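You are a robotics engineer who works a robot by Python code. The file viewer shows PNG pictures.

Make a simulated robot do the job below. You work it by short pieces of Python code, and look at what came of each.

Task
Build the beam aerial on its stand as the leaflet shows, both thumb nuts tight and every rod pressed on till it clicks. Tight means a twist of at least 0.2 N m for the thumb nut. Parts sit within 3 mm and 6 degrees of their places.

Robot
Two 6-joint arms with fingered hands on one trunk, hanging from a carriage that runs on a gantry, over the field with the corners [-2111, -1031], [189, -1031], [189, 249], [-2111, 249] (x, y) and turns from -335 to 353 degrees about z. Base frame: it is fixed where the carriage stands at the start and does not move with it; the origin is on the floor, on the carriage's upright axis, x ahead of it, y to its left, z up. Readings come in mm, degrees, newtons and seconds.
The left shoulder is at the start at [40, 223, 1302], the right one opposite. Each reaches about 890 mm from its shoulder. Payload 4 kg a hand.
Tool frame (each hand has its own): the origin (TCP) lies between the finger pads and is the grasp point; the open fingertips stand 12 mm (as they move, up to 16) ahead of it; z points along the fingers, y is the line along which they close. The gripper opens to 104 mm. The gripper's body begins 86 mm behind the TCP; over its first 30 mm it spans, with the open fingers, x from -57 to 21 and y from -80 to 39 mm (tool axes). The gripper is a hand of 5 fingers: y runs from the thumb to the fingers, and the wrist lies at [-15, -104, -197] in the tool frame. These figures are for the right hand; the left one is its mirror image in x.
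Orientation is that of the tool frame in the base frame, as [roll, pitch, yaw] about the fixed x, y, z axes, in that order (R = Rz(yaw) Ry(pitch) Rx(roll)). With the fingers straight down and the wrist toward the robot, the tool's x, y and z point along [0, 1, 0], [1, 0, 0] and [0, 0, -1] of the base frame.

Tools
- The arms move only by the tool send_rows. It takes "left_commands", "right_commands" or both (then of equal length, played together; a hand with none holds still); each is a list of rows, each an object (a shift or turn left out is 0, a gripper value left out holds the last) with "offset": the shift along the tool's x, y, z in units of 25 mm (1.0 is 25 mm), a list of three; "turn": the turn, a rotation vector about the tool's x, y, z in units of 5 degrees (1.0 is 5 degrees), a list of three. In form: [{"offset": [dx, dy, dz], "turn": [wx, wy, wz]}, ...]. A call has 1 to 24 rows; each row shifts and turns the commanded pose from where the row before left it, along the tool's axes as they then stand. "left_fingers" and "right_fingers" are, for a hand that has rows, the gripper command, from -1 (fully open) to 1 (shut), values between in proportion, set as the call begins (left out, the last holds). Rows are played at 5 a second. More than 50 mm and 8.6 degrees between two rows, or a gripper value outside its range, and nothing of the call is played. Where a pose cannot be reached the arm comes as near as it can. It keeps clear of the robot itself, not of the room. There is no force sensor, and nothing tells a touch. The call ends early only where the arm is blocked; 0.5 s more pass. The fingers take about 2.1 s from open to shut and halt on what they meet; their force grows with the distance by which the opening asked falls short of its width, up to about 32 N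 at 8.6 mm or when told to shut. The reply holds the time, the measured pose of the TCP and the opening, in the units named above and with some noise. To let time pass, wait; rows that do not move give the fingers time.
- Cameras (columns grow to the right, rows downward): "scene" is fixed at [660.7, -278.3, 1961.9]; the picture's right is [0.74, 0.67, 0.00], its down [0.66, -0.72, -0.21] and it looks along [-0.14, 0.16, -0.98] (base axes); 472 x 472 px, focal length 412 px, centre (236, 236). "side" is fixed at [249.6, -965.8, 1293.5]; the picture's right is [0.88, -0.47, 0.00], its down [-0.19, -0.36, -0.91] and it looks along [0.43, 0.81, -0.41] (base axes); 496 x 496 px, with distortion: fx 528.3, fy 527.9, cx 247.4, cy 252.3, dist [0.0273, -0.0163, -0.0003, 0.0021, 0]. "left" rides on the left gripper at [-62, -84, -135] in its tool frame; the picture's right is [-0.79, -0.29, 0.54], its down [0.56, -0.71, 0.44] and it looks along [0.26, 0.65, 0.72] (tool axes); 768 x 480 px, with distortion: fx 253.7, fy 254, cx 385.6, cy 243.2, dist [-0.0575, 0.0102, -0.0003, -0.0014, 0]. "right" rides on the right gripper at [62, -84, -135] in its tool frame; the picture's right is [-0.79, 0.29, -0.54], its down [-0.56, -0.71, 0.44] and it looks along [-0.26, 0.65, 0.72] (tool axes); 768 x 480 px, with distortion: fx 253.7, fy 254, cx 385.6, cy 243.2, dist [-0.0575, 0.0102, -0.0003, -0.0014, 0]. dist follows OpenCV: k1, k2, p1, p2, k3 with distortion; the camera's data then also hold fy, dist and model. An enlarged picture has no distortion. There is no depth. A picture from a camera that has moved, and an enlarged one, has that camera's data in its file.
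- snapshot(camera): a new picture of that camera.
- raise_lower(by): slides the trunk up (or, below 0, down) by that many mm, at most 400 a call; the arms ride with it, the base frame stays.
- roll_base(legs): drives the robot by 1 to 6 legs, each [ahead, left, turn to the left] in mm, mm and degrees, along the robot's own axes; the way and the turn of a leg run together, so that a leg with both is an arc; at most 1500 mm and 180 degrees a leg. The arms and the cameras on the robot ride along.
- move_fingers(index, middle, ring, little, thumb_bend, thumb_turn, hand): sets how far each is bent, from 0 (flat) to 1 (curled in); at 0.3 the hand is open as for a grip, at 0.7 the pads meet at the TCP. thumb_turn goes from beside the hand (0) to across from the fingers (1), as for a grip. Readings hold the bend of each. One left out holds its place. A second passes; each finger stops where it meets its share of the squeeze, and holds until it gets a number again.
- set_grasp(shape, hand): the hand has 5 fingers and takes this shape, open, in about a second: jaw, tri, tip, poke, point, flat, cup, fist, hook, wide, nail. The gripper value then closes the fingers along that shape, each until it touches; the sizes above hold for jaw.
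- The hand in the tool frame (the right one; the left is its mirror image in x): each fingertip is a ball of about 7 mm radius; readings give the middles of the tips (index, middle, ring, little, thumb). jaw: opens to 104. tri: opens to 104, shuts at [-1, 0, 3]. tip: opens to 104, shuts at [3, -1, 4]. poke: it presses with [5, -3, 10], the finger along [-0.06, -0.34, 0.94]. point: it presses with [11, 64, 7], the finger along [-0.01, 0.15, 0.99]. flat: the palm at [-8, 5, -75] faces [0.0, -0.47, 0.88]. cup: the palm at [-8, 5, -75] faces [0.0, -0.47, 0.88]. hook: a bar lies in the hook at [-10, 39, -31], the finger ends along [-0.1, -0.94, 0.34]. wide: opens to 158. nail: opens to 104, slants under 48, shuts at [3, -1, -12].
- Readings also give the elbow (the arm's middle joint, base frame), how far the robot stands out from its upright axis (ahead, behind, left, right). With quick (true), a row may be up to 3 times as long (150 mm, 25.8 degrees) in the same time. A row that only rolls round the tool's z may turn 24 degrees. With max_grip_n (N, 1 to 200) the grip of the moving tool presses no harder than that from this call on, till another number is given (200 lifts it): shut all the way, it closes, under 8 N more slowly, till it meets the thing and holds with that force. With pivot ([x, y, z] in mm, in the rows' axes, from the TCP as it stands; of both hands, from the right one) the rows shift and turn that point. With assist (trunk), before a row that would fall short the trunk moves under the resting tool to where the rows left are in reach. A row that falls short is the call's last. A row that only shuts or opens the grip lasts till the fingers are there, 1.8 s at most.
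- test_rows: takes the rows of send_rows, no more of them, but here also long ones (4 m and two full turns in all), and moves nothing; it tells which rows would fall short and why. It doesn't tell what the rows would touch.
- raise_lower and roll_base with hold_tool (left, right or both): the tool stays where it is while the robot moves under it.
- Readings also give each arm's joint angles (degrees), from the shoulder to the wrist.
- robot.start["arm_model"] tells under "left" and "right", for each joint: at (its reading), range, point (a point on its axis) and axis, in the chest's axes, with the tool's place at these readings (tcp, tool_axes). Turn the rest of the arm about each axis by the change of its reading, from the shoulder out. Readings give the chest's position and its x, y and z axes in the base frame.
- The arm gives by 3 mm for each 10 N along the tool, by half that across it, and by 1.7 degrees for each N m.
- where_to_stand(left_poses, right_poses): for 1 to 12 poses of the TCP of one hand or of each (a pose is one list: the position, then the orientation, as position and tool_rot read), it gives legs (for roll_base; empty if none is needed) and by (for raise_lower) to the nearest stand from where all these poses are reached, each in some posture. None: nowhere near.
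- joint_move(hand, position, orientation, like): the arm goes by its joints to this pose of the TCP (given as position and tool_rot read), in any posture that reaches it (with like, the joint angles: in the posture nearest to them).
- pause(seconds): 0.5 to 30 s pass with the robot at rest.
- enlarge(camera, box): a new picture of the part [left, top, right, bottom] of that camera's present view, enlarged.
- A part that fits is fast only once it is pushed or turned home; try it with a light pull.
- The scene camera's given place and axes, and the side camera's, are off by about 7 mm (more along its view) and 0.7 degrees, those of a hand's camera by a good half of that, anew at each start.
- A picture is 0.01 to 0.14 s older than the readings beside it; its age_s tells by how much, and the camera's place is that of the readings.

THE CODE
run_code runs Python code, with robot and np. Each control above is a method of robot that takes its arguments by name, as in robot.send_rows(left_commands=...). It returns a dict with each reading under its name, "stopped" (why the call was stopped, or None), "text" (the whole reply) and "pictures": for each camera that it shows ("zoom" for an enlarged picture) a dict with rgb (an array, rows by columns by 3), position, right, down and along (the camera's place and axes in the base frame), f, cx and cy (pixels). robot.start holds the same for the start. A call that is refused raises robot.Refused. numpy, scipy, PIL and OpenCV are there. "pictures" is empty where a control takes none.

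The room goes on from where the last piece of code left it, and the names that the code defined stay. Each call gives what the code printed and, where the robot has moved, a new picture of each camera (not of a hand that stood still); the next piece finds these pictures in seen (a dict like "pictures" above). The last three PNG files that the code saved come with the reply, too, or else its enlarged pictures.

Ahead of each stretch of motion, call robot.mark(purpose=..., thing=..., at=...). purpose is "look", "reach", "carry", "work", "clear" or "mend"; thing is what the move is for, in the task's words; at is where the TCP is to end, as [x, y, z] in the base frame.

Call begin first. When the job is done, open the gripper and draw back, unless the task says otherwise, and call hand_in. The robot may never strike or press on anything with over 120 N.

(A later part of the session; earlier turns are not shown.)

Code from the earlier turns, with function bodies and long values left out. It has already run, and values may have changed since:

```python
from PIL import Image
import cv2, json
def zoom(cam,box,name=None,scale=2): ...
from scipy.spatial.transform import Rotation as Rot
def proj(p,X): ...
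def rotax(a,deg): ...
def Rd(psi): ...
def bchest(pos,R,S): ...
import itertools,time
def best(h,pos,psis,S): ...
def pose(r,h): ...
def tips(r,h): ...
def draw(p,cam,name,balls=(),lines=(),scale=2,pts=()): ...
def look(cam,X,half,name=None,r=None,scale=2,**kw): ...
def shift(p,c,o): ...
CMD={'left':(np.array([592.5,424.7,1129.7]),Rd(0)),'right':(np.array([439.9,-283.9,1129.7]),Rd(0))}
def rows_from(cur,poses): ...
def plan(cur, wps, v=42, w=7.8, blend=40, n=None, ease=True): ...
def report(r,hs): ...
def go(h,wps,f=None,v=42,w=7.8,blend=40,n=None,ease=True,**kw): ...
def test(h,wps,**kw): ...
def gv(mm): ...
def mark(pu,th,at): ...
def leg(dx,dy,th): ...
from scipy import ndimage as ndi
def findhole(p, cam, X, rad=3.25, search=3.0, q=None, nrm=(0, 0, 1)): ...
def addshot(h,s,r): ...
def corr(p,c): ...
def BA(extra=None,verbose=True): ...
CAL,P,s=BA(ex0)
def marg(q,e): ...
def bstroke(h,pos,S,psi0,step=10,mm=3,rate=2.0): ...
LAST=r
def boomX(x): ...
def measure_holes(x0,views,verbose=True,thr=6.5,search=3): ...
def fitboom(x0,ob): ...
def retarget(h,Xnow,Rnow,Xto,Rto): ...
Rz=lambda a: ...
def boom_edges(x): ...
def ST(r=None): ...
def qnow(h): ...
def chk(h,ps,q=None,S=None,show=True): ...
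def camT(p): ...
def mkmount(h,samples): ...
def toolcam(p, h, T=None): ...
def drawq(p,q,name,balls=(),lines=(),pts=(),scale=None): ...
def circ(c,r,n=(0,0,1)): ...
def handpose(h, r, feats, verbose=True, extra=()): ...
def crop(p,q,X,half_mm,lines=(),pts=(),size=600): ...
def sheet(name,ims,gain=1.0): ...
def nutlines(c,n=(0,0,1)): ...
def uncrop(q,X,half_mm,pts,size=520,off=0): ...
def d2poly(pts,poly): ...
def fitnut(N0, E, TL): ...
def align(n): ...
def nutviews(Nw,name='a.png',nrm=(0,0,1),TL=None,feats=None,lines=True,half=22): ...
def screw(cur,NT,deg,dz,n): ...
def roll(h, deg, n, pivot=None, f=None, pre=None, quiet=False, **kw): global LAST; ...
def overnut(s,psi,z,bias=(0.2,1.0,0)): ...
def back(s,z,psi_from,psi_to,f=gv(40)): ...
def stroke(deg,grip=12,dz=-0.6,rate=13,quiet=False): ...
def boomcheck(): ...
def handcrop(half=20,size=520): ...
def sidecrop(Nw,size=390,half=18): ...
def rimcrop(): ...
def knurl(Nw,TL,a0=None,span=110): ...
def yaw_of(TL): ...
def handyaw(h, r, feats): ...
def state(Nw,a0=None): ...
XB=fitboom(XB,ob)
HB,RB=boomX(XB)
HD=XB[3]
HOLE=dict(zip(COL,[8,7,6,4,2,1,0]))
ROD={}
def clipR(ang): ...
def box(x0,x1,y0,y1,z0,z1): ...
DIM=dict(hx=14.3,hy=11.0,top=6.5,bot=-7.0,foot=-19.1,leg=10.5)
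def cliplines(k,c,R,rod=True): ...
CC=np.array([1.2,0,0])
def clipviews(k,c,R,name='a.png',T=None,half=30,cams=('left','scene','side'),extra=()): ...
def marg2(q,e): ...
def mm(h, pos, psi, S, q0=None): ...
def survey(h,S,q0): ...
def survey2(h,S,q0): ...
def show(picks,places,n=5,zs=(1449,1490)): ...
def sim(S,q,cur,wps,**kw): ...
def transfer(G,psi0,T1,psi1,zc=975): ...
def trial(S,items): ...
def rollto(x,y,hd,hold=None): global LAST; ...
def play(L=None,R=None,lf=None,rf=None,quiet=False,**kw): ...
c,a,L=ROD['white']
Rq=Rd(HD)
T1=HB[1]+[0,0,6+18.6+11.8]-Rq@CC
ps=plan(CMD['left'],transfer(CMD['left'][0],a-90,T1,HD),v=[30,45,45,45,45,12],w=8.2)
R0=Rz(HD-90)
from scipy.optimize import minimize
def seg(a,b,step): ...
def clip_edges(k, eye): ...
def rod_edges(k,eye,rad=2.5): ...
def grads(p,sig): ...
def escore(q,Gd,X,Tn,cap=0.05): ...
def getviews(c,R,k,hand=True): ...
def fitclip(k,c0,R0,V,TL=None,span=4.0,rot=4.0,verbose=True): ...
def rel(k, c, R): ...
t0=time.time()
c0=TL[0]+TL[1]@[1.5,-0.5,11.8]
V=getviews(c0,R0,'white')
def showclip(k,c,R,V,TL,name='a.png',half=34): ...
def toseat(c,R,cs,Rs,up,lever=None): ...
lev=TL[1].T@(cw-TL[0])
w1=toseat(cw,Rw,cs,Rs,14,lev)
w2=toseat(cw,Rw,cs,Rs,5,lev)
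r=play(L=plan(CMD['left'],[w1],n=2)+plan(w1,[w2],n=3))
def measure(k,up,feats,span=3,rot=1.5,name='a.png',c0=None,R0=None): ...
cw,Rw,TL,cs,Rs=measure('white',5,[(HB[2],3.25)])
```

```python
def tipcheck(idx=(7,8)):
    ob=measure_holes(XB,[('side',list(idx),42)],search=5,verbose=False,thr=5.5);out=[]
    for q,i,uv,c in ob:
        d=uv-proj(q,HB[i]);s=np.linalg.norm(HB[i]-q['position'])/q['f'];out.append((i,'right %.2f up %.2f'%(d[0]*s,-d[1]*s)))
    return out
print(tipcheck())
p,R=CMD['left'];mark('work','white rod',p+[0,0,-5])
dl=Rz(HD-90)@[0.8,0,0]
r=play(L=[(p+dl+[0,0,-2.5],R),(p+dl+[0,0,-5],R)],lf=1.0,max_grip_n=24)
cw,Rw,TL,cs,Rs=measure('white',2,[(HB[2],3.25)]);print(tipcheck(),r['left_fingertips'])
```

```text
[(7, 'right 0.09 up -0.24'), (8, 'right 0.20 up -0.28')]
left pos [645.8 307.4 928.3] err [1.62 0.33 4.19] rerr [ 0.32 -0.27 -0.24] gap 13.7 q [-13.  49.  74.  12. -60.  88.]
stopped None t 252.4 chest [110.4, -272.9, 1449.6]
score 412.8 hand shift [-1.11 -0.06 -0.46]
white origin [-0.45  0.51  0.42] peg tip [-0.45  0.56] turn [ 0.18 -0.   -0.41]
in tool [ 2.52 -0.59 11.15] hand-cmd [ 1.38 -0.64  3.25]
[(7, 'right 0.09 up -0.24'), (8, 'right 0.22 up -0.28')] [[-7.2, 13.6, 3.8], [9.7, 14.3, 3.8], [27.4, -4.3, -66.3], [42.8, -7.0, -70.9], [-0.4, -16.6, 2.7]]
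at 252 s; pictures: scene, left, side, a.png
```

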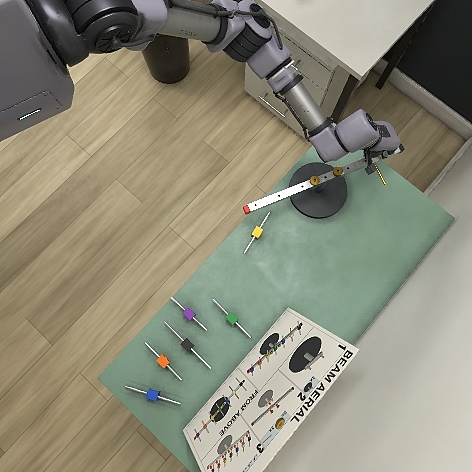

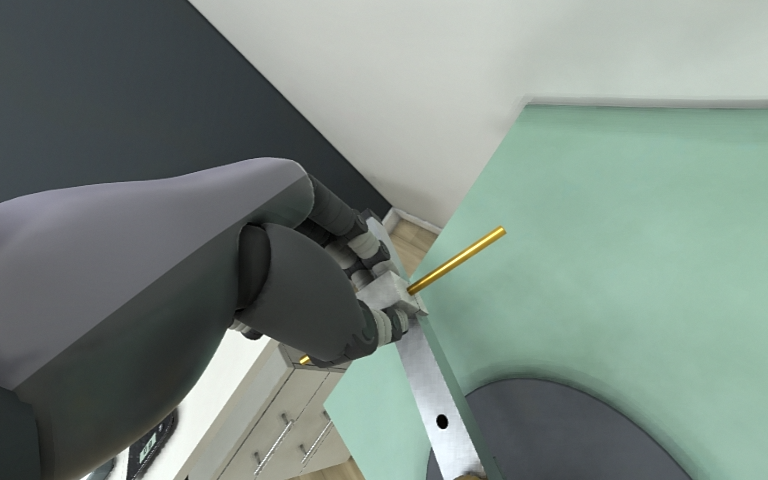

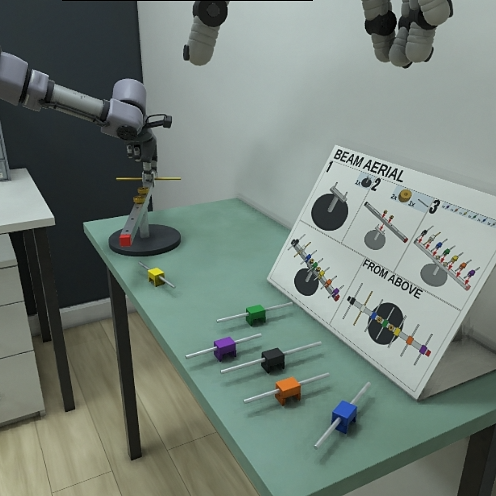

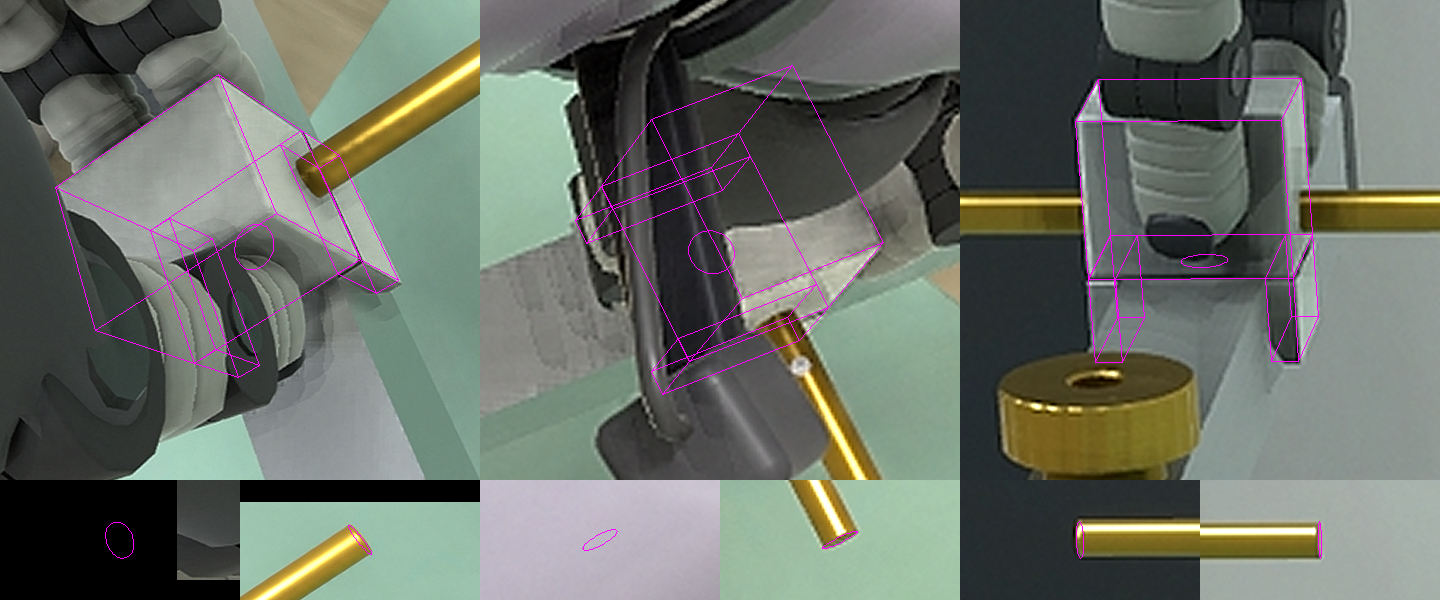

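```python
def rodz(k,c,R):
    # height of the rod against the given pose, from the side camera only (mm)
    p=look('side',c,44);q=corr(p,CAL['side']);eye=R.T@(q['position']-c);X,Tn=rod_edges(k,eye);Gd=grads(p,0.8);m=np.abs(X[:,0])<ROD[k][2]/2-1
    g=np.arange(-6,6,0.05);s=[escore(q,Gd,c+[0,0,z]+X[m]@R.T,Tn[m]@R.T,cap=0.15) for z in g];return round(float(g[int(np.argmax(s))]),2)
print('now',rodz('white',cs,Rs))
p,R=CMD['left']
r=play(L=[(p+[0,0,-1.5],R),(p+[0,0,-3],R)]);print('pressed',rodz('white',cs,Rs),tipcheck(),r['left_fingertips'])
r=play(L=[(p+[0,0,1],R),(p+[0,0,3.5],R)]);print('pulled',rodz('white',cs,Rs),tipcheck(),r['left_fingertips'])
TL=handpose('left',LAST,[(HB[2],3.25)],verbose=False);print(TL[0]-CMD['left'][0])
```

```text
now 0.55
left pos [646.  307.5 928.1] err [1.82 0.43 6.99] rerr [ 0.46 -0.22 -0.24] gap 13.1 q [-12.  49.  74.  12. -60.  88.]
stopped None t 252.9 chest [110.4, -272.7, 1449.6]
pressed 0.7 [(7, 'right 0.09 up -0.15'), (8, 'right 0.22 up -0.18')] [[-7.2, 13.6, 3.8], [10.1, 13.7, 2.6], [27.5, -5.3, -65.9], [42.8, -7.0, -70.9], [-0.4, -16.6, 2.7]]
left pos [644.1 307.4 929.5] err [-0.08  0.33  1.89] rerr [ 0.1  -0.27 -0.14] gap 12.8 q [-13.  49.  74.  13. -60.  88.]
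stopped None t 253.6 chest [110.4, -273.0, 1449.3]
pulled 0.7 [(7, 'right 0.09 up -0.15'), (8, 'right 0.22 up -0.20')] [[-7.2, 13.6, 3.8], [9.1, 14.3, 3.8], [27.5, -5.3, -65.9], [42.8, -7.0, -70.9], [-0.4, -16.6, 2.7]]
[ 2.41 -0.75  1.15]
at 254 s; pictures: scene, side, 905_zoom.png, 907_zoom.png, 909_zoom.png
```

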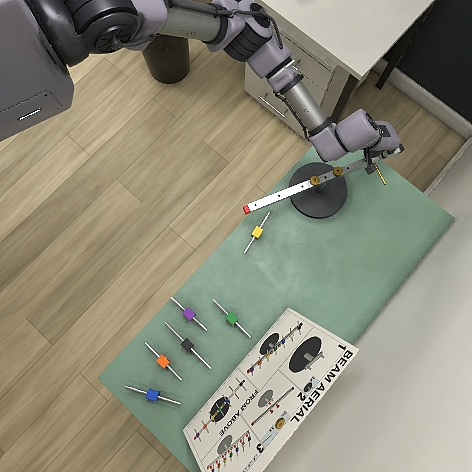

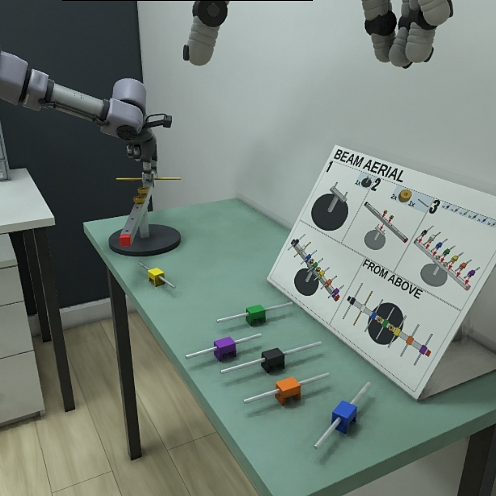

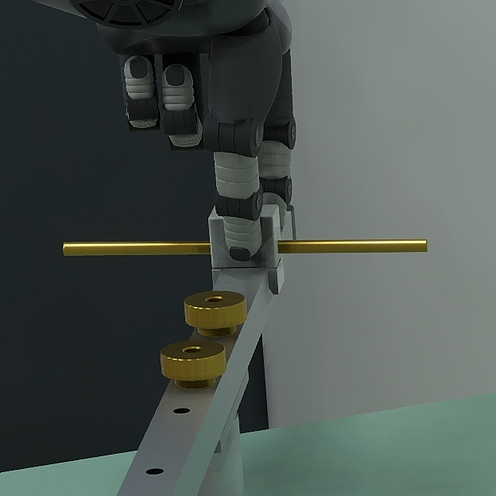

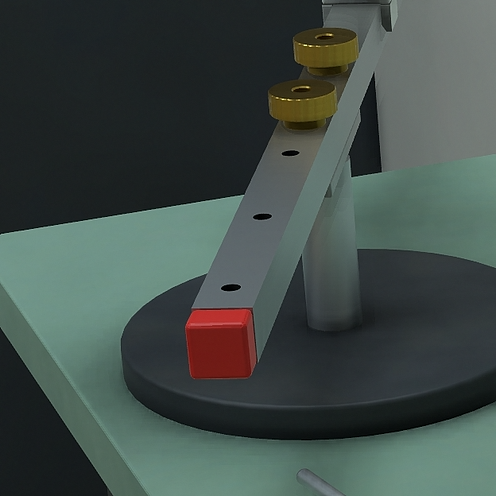

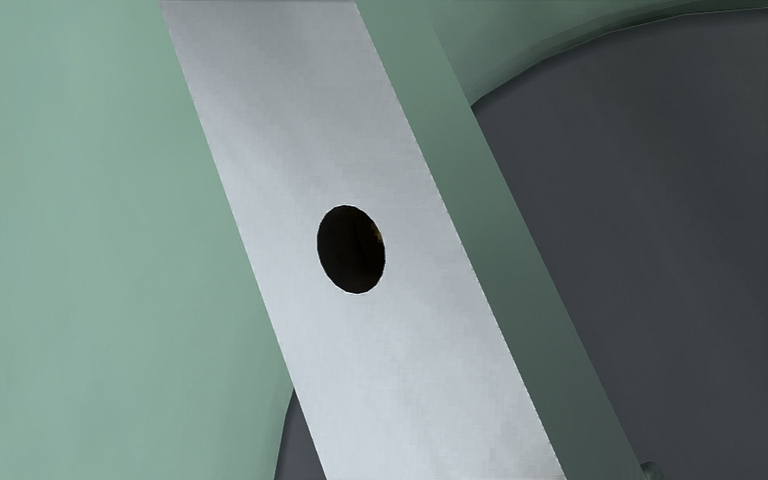

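```python
p,R=CMD['left']
r=play(L=[(p+[0,0,2.5],R)]);print('pulled',rodz('white',cs,Rs),tipcheck(),r['left_fingertips'])
TL=handpose('left',LAST,[(HB[2],3.25)],verbose=False);print(TL[0]-CMD['left'][0])
p_=look('side',cs,42);sheet('a.png',[crop(p_,corr(p_,CAL['side']),cs,30,[],[],600),handcrop(half=32,size=600)],1.4)
```

```text
left pos [643.9 307.3 929.8] err [-0.28  0.23 -0.31] rerr [ 0.1  -0.27 -0.14] gap 12.7 q [-13.  50.  74.  13. -60.  88.]
stopped None t 254.0 chest [110.3, -273.1, 1449.4]
pulled 0.7 [(7, 'right 0.09 up -0.15'), (8, 'right 0.22 up -0.20')] [[-7.2, 13.6, 3.8], [9.1, 14.3, 3.8], [27.5, -5.3, -65.9], [42.8, -7.0, -70.9], [-0.2, -16.5, 4.1]]
[ 2.25 -1.04 -1.09]
at 254 s; pictures: scene, side, a.png
```

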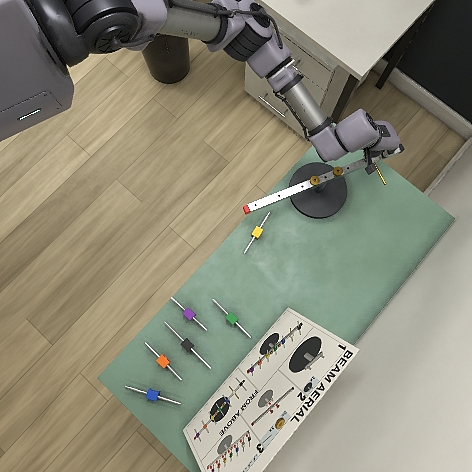

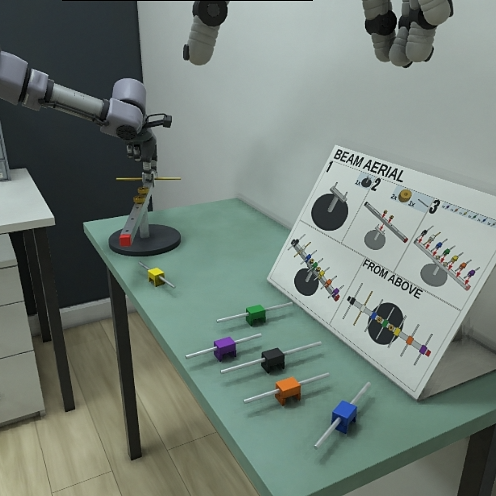

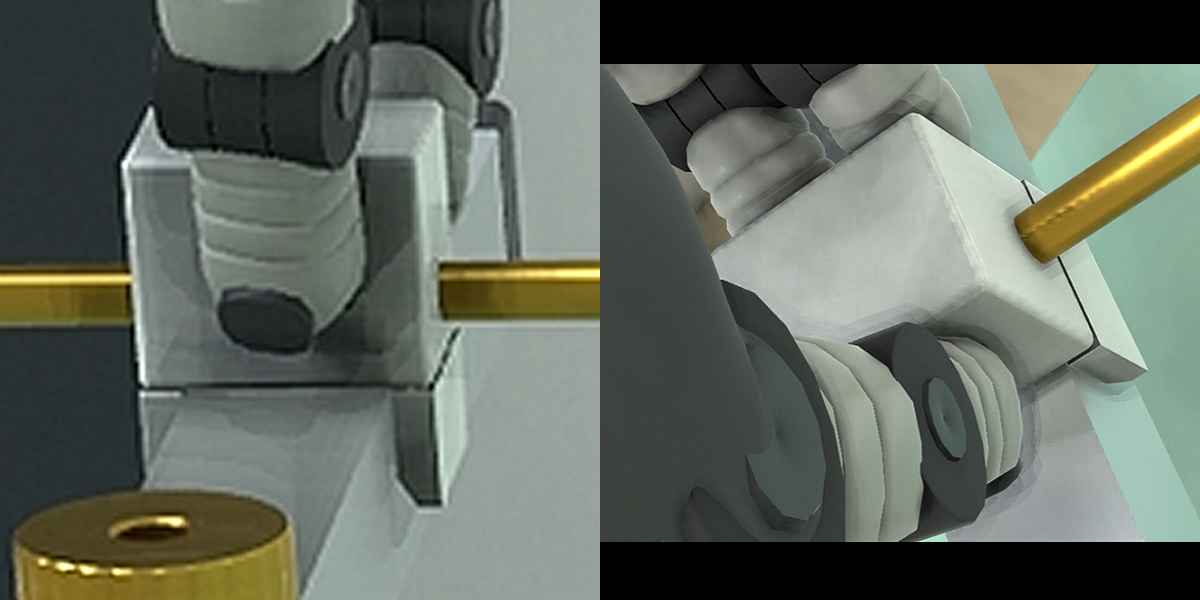

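```python
def Rl(psi,lean): return Rd(psi)@rotax([0,1,0],lean)
c,a,L=ROD['yellow'];psi=a+90;Rp=Rl(psi,14);OFF=np.array([5.0,0,4.8])
bias=np.array([-0.5,0,-0.8])
G=c-Rd(psi)@OFF+bias
p,R=CMD['left']
mark('clear','white rod',p+[0,0,50])
r=play(L=[(p+[0,0,-2],R)],quiet=True);r=play(L=[CMD['left']],lf=gv(38),quiet=True)
p,R=CMD['left']
ps=plan(CMD['left'],[(p+[0,0,55],R),(G+[55,-5,150],Rl(psi+8,12)),(G+[26,-20,95],Rp),(G+[8,-11,40],Rp),(G,Rp)],v=[25,45,35,25,15],blend=45);chk('left',ps)
mark('reach','yellow rod',G)
r=play(L=ps);print(r['left_fingertips'])
def pickviews(k,name='a.png'):
    c,a,L=ROD[k];T=pose(LAST,'left');R=Rz(a)
    base=robot.snapshot(camera='left')['pictures']['left'];u,v=proj(toolcam(base,'left',T),c)
    p=zoom('left',[int(u-75),int(v-85),int(u+160),int(v+62)])
    # where the hand is against the clip lying at its known place
    q=toolcam(p,'left',T);eye=R.T@(q['position']-c);Xc,Tc=clip_edges(k,eye);Xr,Tr=rod_edges(k,eye);X=c+np.vstack([Xc,Xr])@R.T;Tn=np.vstack([Tc,Tr])@R.T
    s=q['f']/((c-q['position'])@q['along']);G0=grads(p,0.4*s);G1=grads(p,0.18*s)
    f=lambda d,Gd:-escore(q,Gd,X-d,Tn)+0.5*(d@d)
    g=np.arange(-4,4.1,1.0);D=np.array(list(itertools.product(g,g,g)));d=D[int(np.argmin([f(d,G0) for d in D]))]
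    for Gd in(G0,G1): d=minimize(f,d,args=(Gd,),method='Nelder-Mead',options=dict(initial_simplex=np.vstack([d,d+0.4*np.eye(3)]),xatol=0.02,fatol=0.02)).x
    T=(T[0]+d,T[1]);print('hand',T[0],'shift',d,'hand-cmd',T[0]-CMD['left'][0])
    t=T[0]+np.array(LAST['left_fingertips'])@T[1].T;print('tips on clip (along rod, across, below top):',[(lambda v:(round(v[0],1),round(v[1],1),round(DIM['top']-v[2],1)))(R.T@(t[i]-c)) for i in(0,1,4)])
    ps_=look('side',c,42);qs_=corr(ps_,CAL['side']);B=[]
    for X_,rad in[(t[0],7),(t[1],7),(t[4],8)]:B.append(circ(X_,rad,X_-qs_['position']))
    sheet(name,[crop(p,toolcam(p,'left',T),c,36,cliplines(k,c,R),[],520),crop(ps_,qs_,c,36,B,[],520),crop(ps_,qs_,c+[0,0,35],80,[],[],520)],1.3)
    return T
T=pickviews('yellow')
```

```text
left 18 rows; max err 0.0 min margin [ 42.  22.  33. 127.  34.  76.] min|J6| 48.0 max step 10.0 end [-18.   1.  89. -37. -48.  45.]
left pos [537.4 -37.2 824.1] err [-1.12  1.66  1.69] rerr [ 0.18  0.13 -0.05] gap 38.3 q [-18.   1.  89. -37. -49.  45.]
stopped None t 260.3 chest [110.3, -272.9, 1449.5]
[[-8.2, 26.3, 3.6], [10.2, 26.1, 4.2], [26.4, -7.4, -54.9], [42.4, -9.8, -60.9], [0.1, -26.4, 3.0]]
hand [536.8  -39.44 822.47] shift [-0.6  -2.24 -1.63] hand-cmd [-1.72 -0.58  0.06]
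tips on clip (along rod, across, below top): [(np.float64(12.3), np.float64(24.0), np.float64(7.8)), (np.float64(-5.7), np.float64(23.8), np.float64(3.9)), (np.float64(4.3), np.float64(-28.7), np.float64(5.1))]
at 260 s; pictures: scene, left, side, a.png
```

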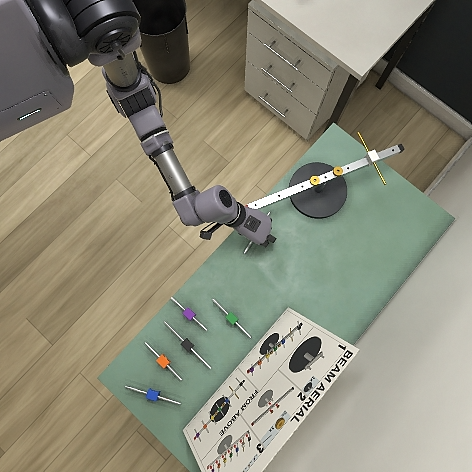

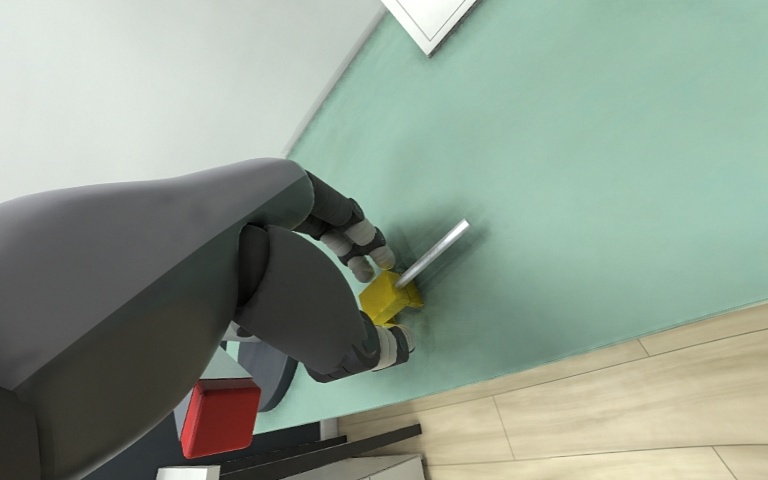

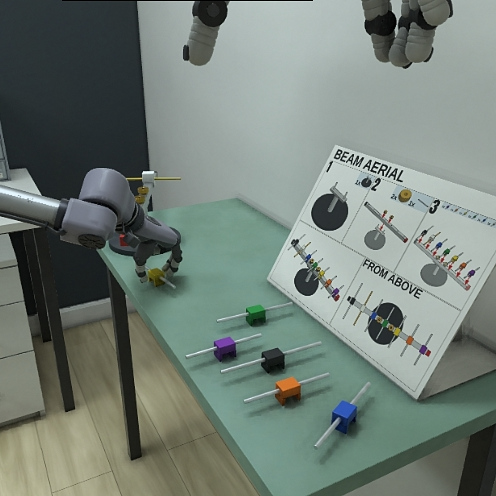

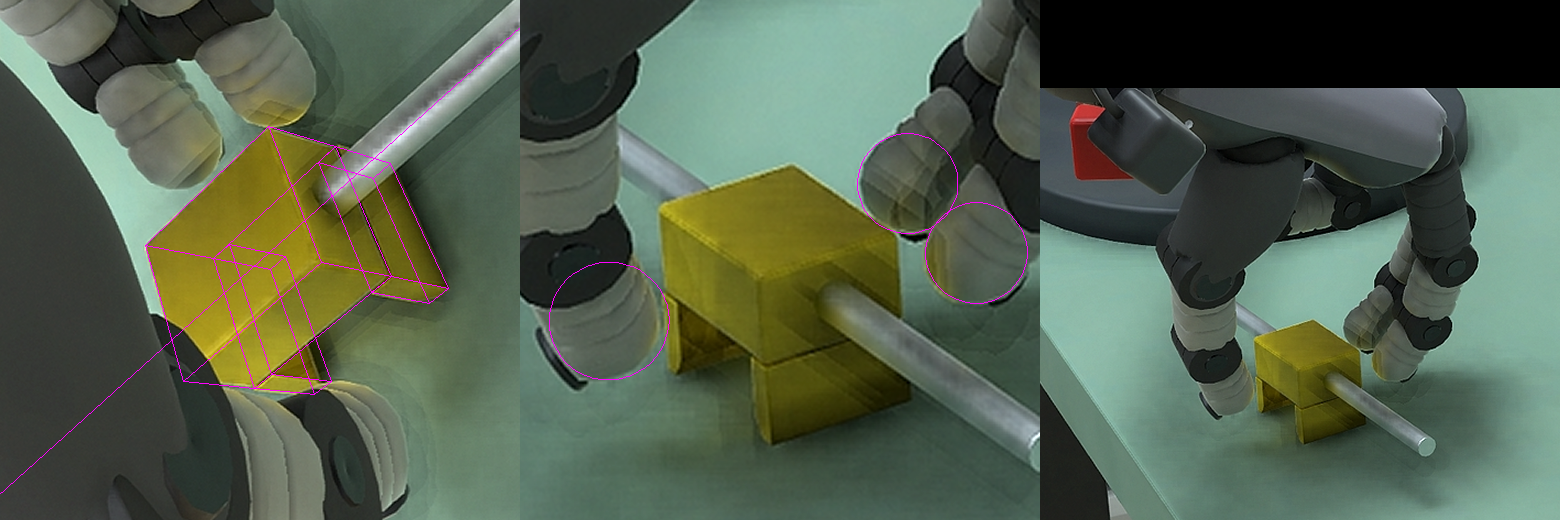

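```python
p,R=CMD['left'];d=Rz(a)@[-0.3,2.1,0.7]
r=play(L=[(p+d,R)],quiet=True);r=play(L=[CMD['left']],lf=1.0,max_grip_n=7);print(r['left_fingertips'])
p,R=CMD['left']
Rq=Rl(HD,14);T1=HB[6]+[0,0,7+19]-Rd(HD)@OFF+[0,0,-1.5]
ps=plan(CMD['left'],[(p+[6,-8,35],R),(p+[50,-25,100],Rl(psi+6,14)),(T1+[35,-55,40],Rl(HD-12,14)),(T1+[0,0,25],Rq),(T1,Rq)],v=[20,35,40,35,12],blend=40);chk('left',ps)
# clearance of the rod's far end from the boom on the way
ends=[pp+RR@(R.T@(c+Rz(a)@[-72,0,0]-p)) for pp,RR in ps];print([(lambda v:(int(v[0]),int(v[1]),int(v[2])))(Rz(HD-90).T@(e-HB[4])) for e in ends])
```

```text
left pos [539.1 -37.7 824.1] err [-1.43  0.48  0.99] rerr [ 0.18  0.13 -0.05] gap 16.3 q [-18.   1.  89. -37. -49.  45.]
stopped None t 262.5 chest [110.3, -273.0, 1449.5]
[[-6.7, 13.5, 3.9], [10.9, 13.9, 4.2], [26.0, -6.8, -60.2], [42.0, -9.9, -65.5], [0.8, -19.4, 3.1]]
left 14 rows; max err 0.0 min margin [ 48.  22.  40. 128.  14.  91.] min|J6| 50.0 max step 8.0 end [-12.  25. 100. -13. -97.  81.]
[(12, -159, -80), (17, -161, -62), (30, -162, -37), (46, -162, -10), (47, -152, 12), (34, -139, 26), (18, -123, 37), (3, -108, 49), (-12, -94, 58), (-35, -81, 58), (-63, -72, 51), (-71, -69, 38), (-71, -69, 29), (-71, -69, 24)]
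at 263 s; pictures: scene, left, side
```

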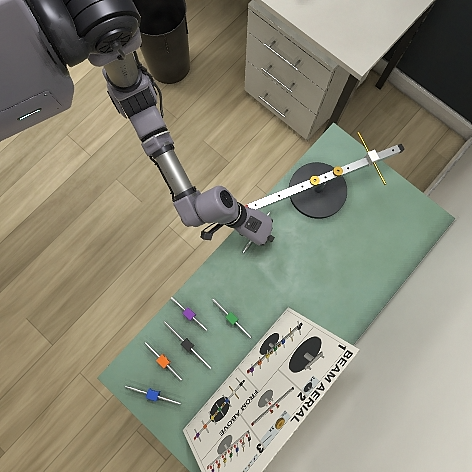

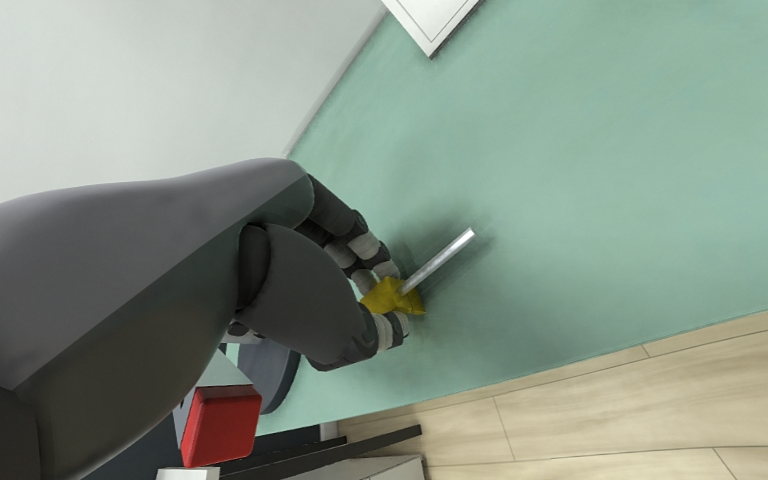

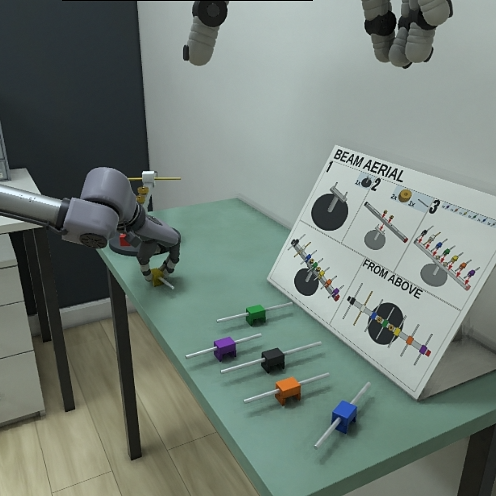

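```python
p_=look('side',c,42);sheet('b.png',[crop(p_,corr(p_,CAL['side']),c,34,[],[],520),handcrop(half=32)],1.4)
print(LAST['left_fingertips'])
```

```text
[[-6.7, 13.5, 3.9], [10.9, 13.9, 4.2], [26.0, -6.8, -60.2], [42.0, -9.9, -65.5], [0.8, -19.4, 3.1]]
at 263 s; pictures: b.png
```

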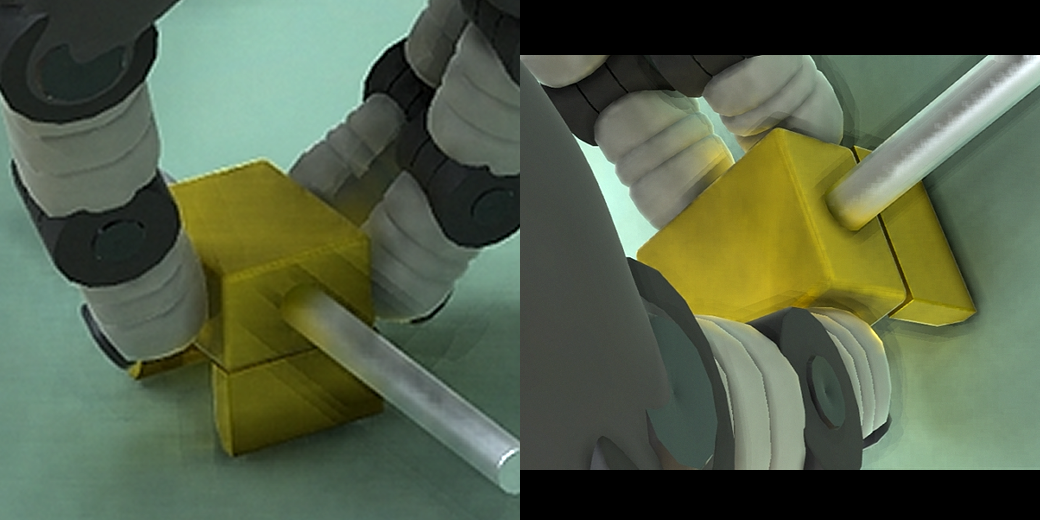

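```python
mark('carry','yellow rod',T1-[0,0,14])
r=play(L=ps);print(r['left_fingertips'])
FY=[(HB[7],3.25),(HB[8],3.25)]
T=pose(r,'left');c0=T[0]+Rd(HD)@[5,-2,4.8]
cw,Rw,TL,cs,Rs=measure('yellow',19,FY,span=4,rot=5,c0=c0)
```

```text
left pos [557.5 119.5 941.5] err [-1.97 -0.47  2.9 ] rerr [-0.04 -0.09 -0.11] gap 15.8 q [-12.  26. 101. -13. -98.  81.]
stopped None t 265.7 chest [110.3, -272.9, 1449.5]
[[-7.4, 13.0, 4.9], [10.9, 13.9, 4.2], [26.9, -5.4, -64.8], [43.6, -8.0, -69.8], [0.8, -19.4, 3.1]]
score 314.2 hand shift [-0.09 -0.24 -0.25]
yellow origin [-1.43 -2.53 19.48] peg tip [-1.49 -2.49] turn [ 0.14  0.26 -2.09]
in tool [ 4.93 -1.55  6.13] hand-cmd [-0.58 -0.82  1.95]
at 266 s; pictures: scene, left, side, a.png
```

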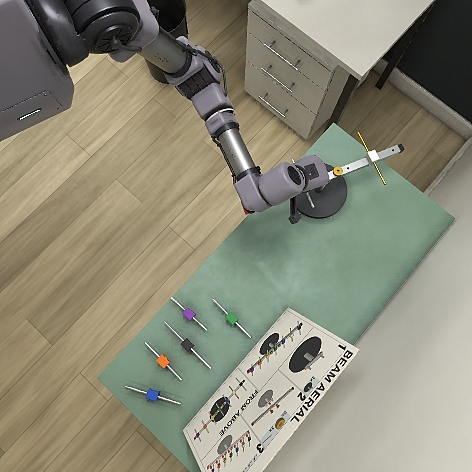

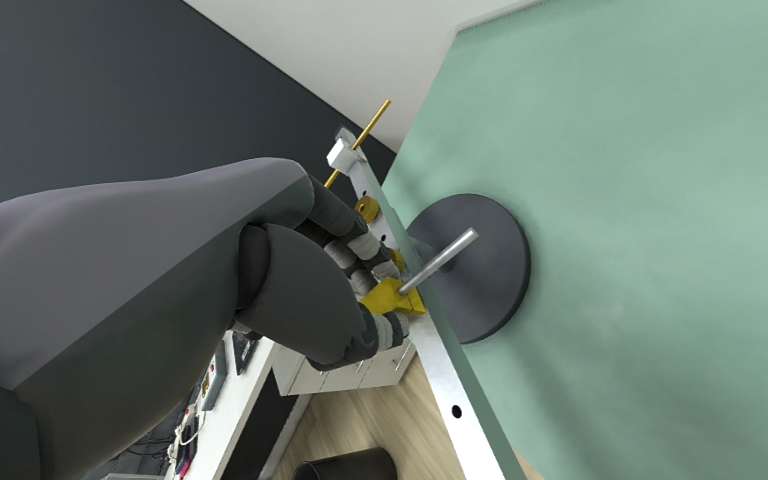

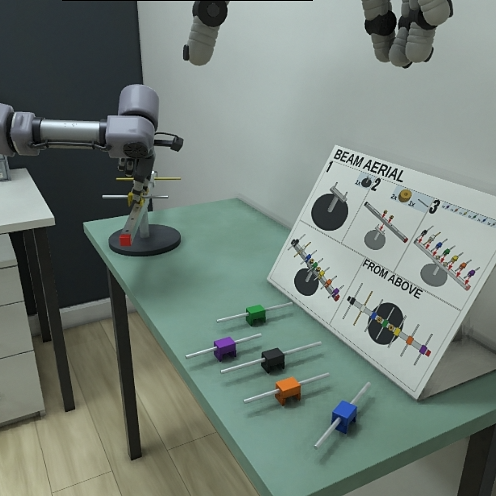

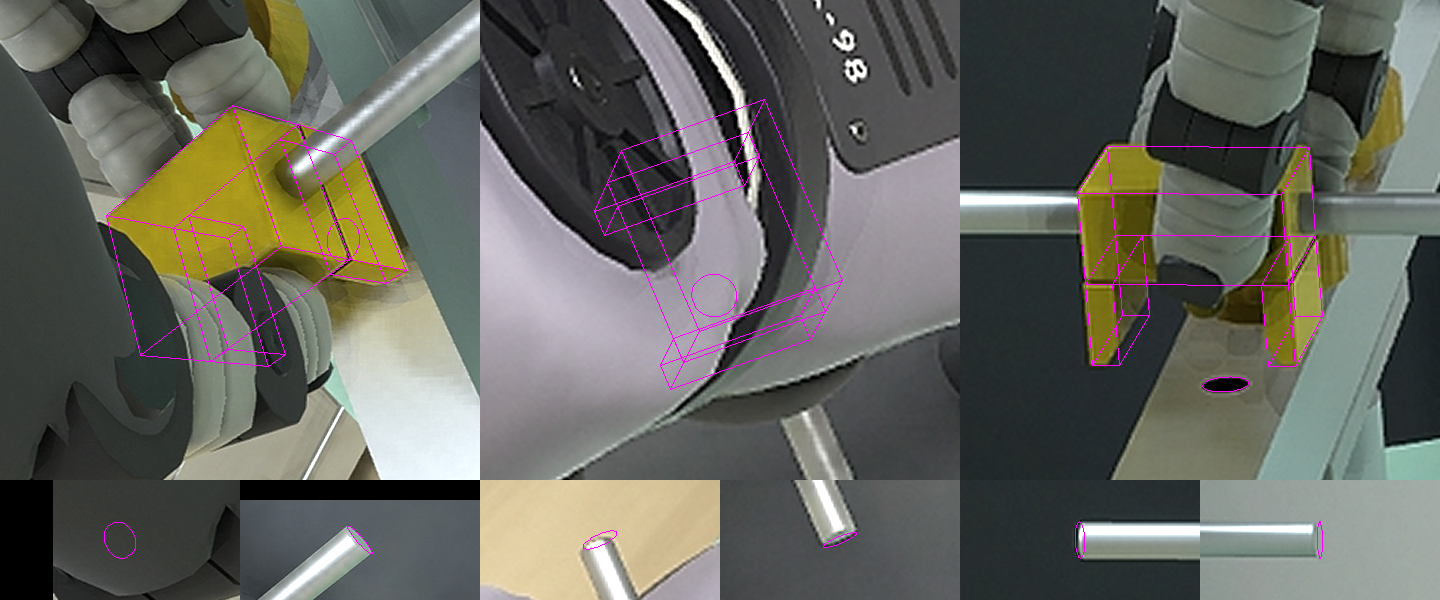

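```python
lev=TL[1].T@(cw-TL[0])
w1=toseat(cw,Rw,cs,Rs,15,lev);w2=toseat(cw,Rw,cs,Rs,11,lev)
r=play(L=plan(CMD['left'],[w1],n=2)+plan(w1,[w2],n=1))
cw,Rw,TL,cs,Rs=measure('yellow',11,FY,span=2,rot=1.5)
```

```text
left pos [561.7 123.4 931.4] err [-0.18  1.52  1.25] rerr [ 0.15  0.22 -0.27] gap 15.8 q [-11.  25.  98. -13. -97.  83.]
stopped None t 266.7 chest [110.3, -273.0, 1449.5]
score 331.4 hand shift [-0.3  -0.19 -0.12]
yellow origin [ 0.21 -0.23  9.86] peg tip [ 0.11 -0.5 ] turn [-1.04  0.38  0.28]
in tool [ 4.89 -2.02  5.92] hand-cmd [-0.35 -0.68  0.57]
at 267 s; pictures: scene, left, side, a.png
```

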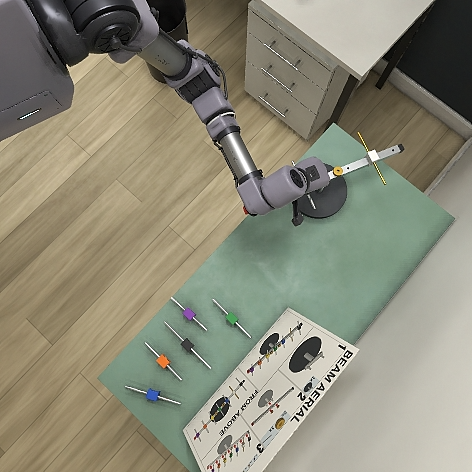

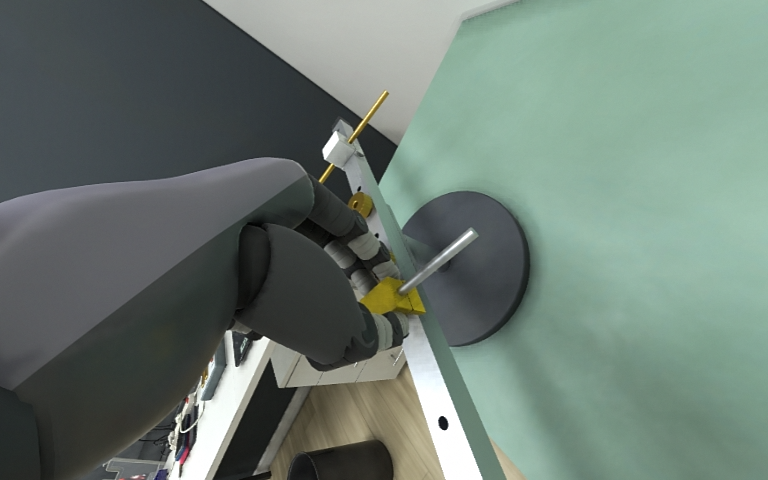

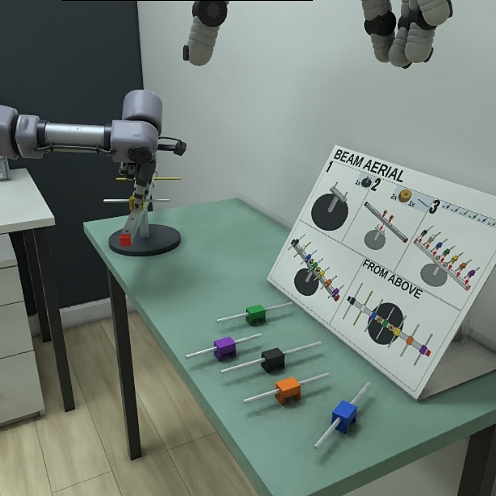

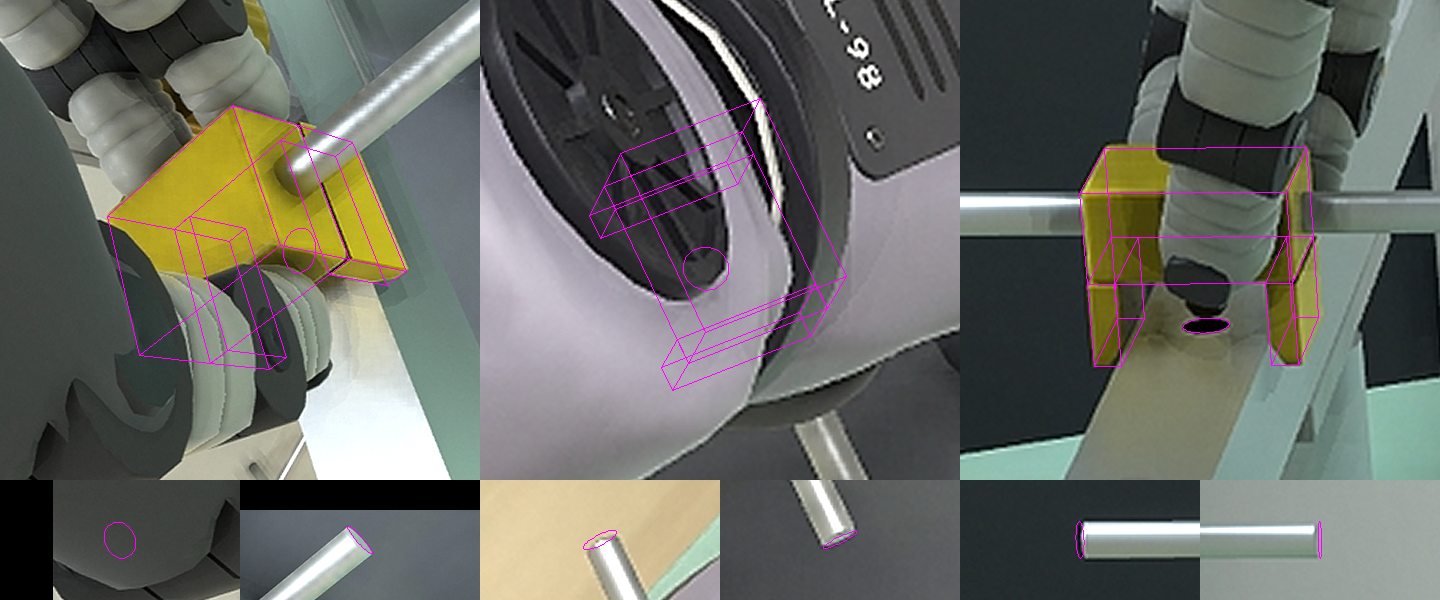

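```python
p,R=CMD['left'];d=Rz(HD-90)@[-0.1,0.4,-4.0]
r=go('left',[(p+d,R)],n=2);print(r['left_fingertips'])
cw,Rw,TL,cs,Rs=measure('yellow',6,FY,span=2,rot=1.5)
t=TL[0]+np.array(r['left_fingertips'])@TL[1].T
for i in(0,1): print('finger',i,'from nut axis',np.linalg.norm(t[i,:2]-HB[5,:2]).round(1),'above nut top',(t[i,2]-923.3).round(1))
```

```text
left pos [562.2 123.  926.9] err [0.24 0.71 0.75] rerr [ 0.37  0.23 -0.32] gap 16.5 q [-11.  25.  97. -14. -96.  83.]
stopped None t 267.4 chest [110.2, -272.9, 1449.6]
[[-7.4, 13.0, 4.9], [9.4, 14.5, 3.3], [26.9, -5.4, -64.8], [43.6, -8.0, -69.8], [0.8, -19.4, 3.1]]
score 327.5 hand shift [ 0.02 -0.13  0.15]
yellow origin [ 0.03 -0.21  6.88] peg tip [-0.31 -0.19] turn [0.09 1.31 0.08]
in tool [ 4.89 -2.7   5.36] hand-cmd [-0.44 -0.34  1.04]
finger 0 from nut axis 21.6 above nut top -2.6
finger 1 from nut axis 17.7 above nut top 3.0
at 267 s; pictures: scene, left, side, a.png
```

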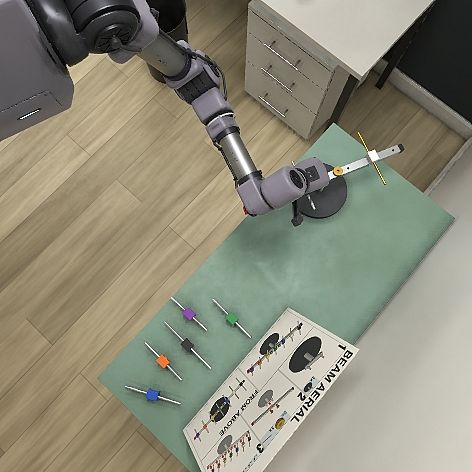

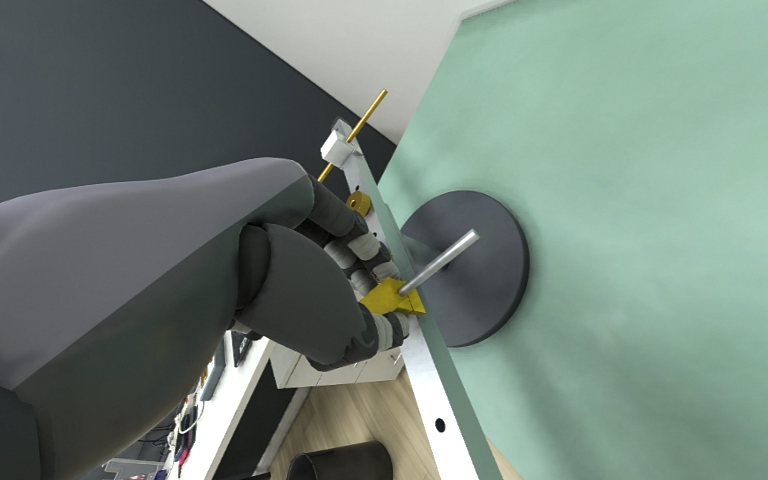

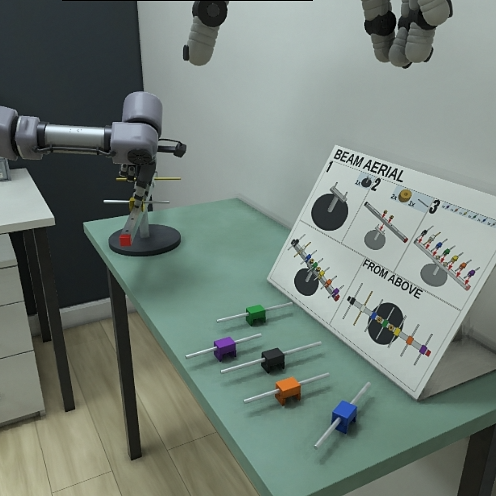

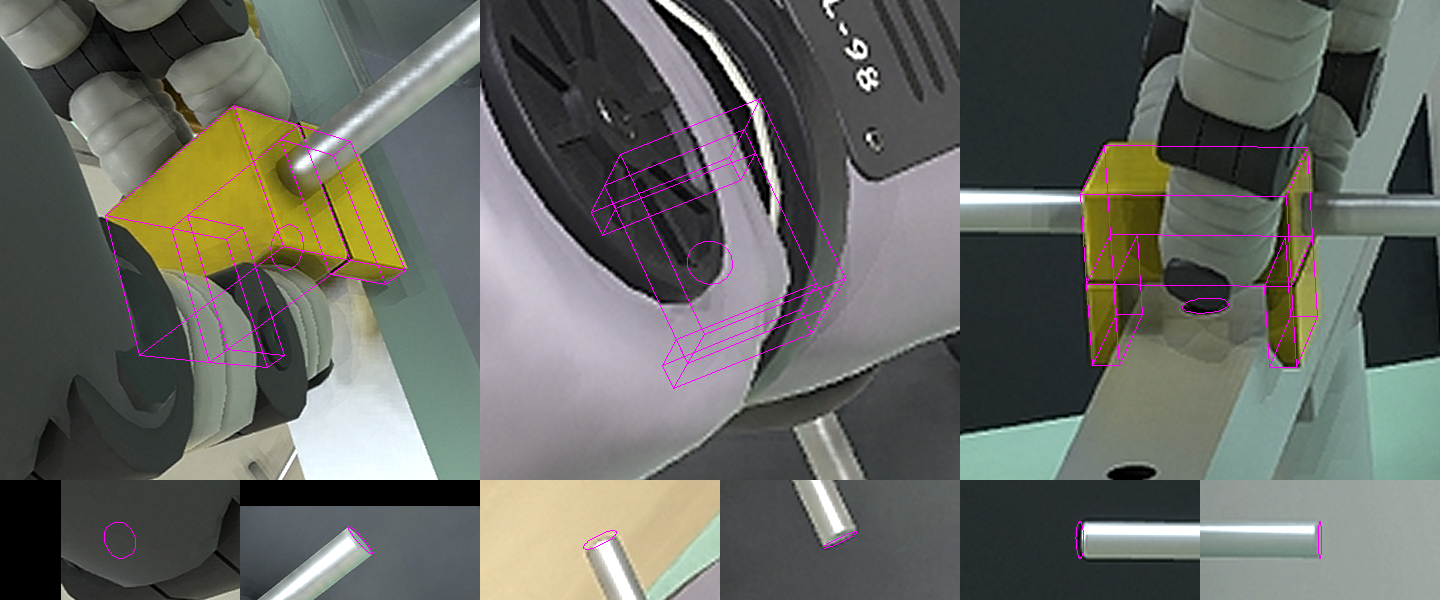

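```python
b=r['left_bend'];print(b)
mark('carry','yellow rod',CMD['left'][0])
r=robot.move_fingers(index=b[0]-0.035,middle=b[1]-0.03,thumb_bend=b[4]-0.04,hand='left');LAST=r;print(r['left_fingertips'],r['left_bend'],r['left_position'])
cw,Rw,TL,cs,Rs=measure('yellow',4,FY,span=3,rot=2)
```

```text
[0.65, 0.66, 1.0, 1.0, 0.62, 1.0]
[[-6.8, 14.7, 2.8], [10.2, 14.7, 2.0], [27.3, -3.5, -66.7], [43.3, -7.3, -69.6], [1.6, -26.6, 3.4]] [0.65, 0.65, 1.0, 1.0, 0.57, 1.0] [561.1, 122.6, 927.3]
score 335.2 hand shift [-0.31 -0.35 -0.23]
yellow origin [ 0.02 -1.61  2.09] peg tip [-0.05 -0.33] turn [ 4.91  0.32 -0.94]
in tool [ 3.94 -2.49  9.39] hand-cmd [-1.08 -1.8   0.4 ]
at 269 s; pictures: scene, left, side, a.png
```

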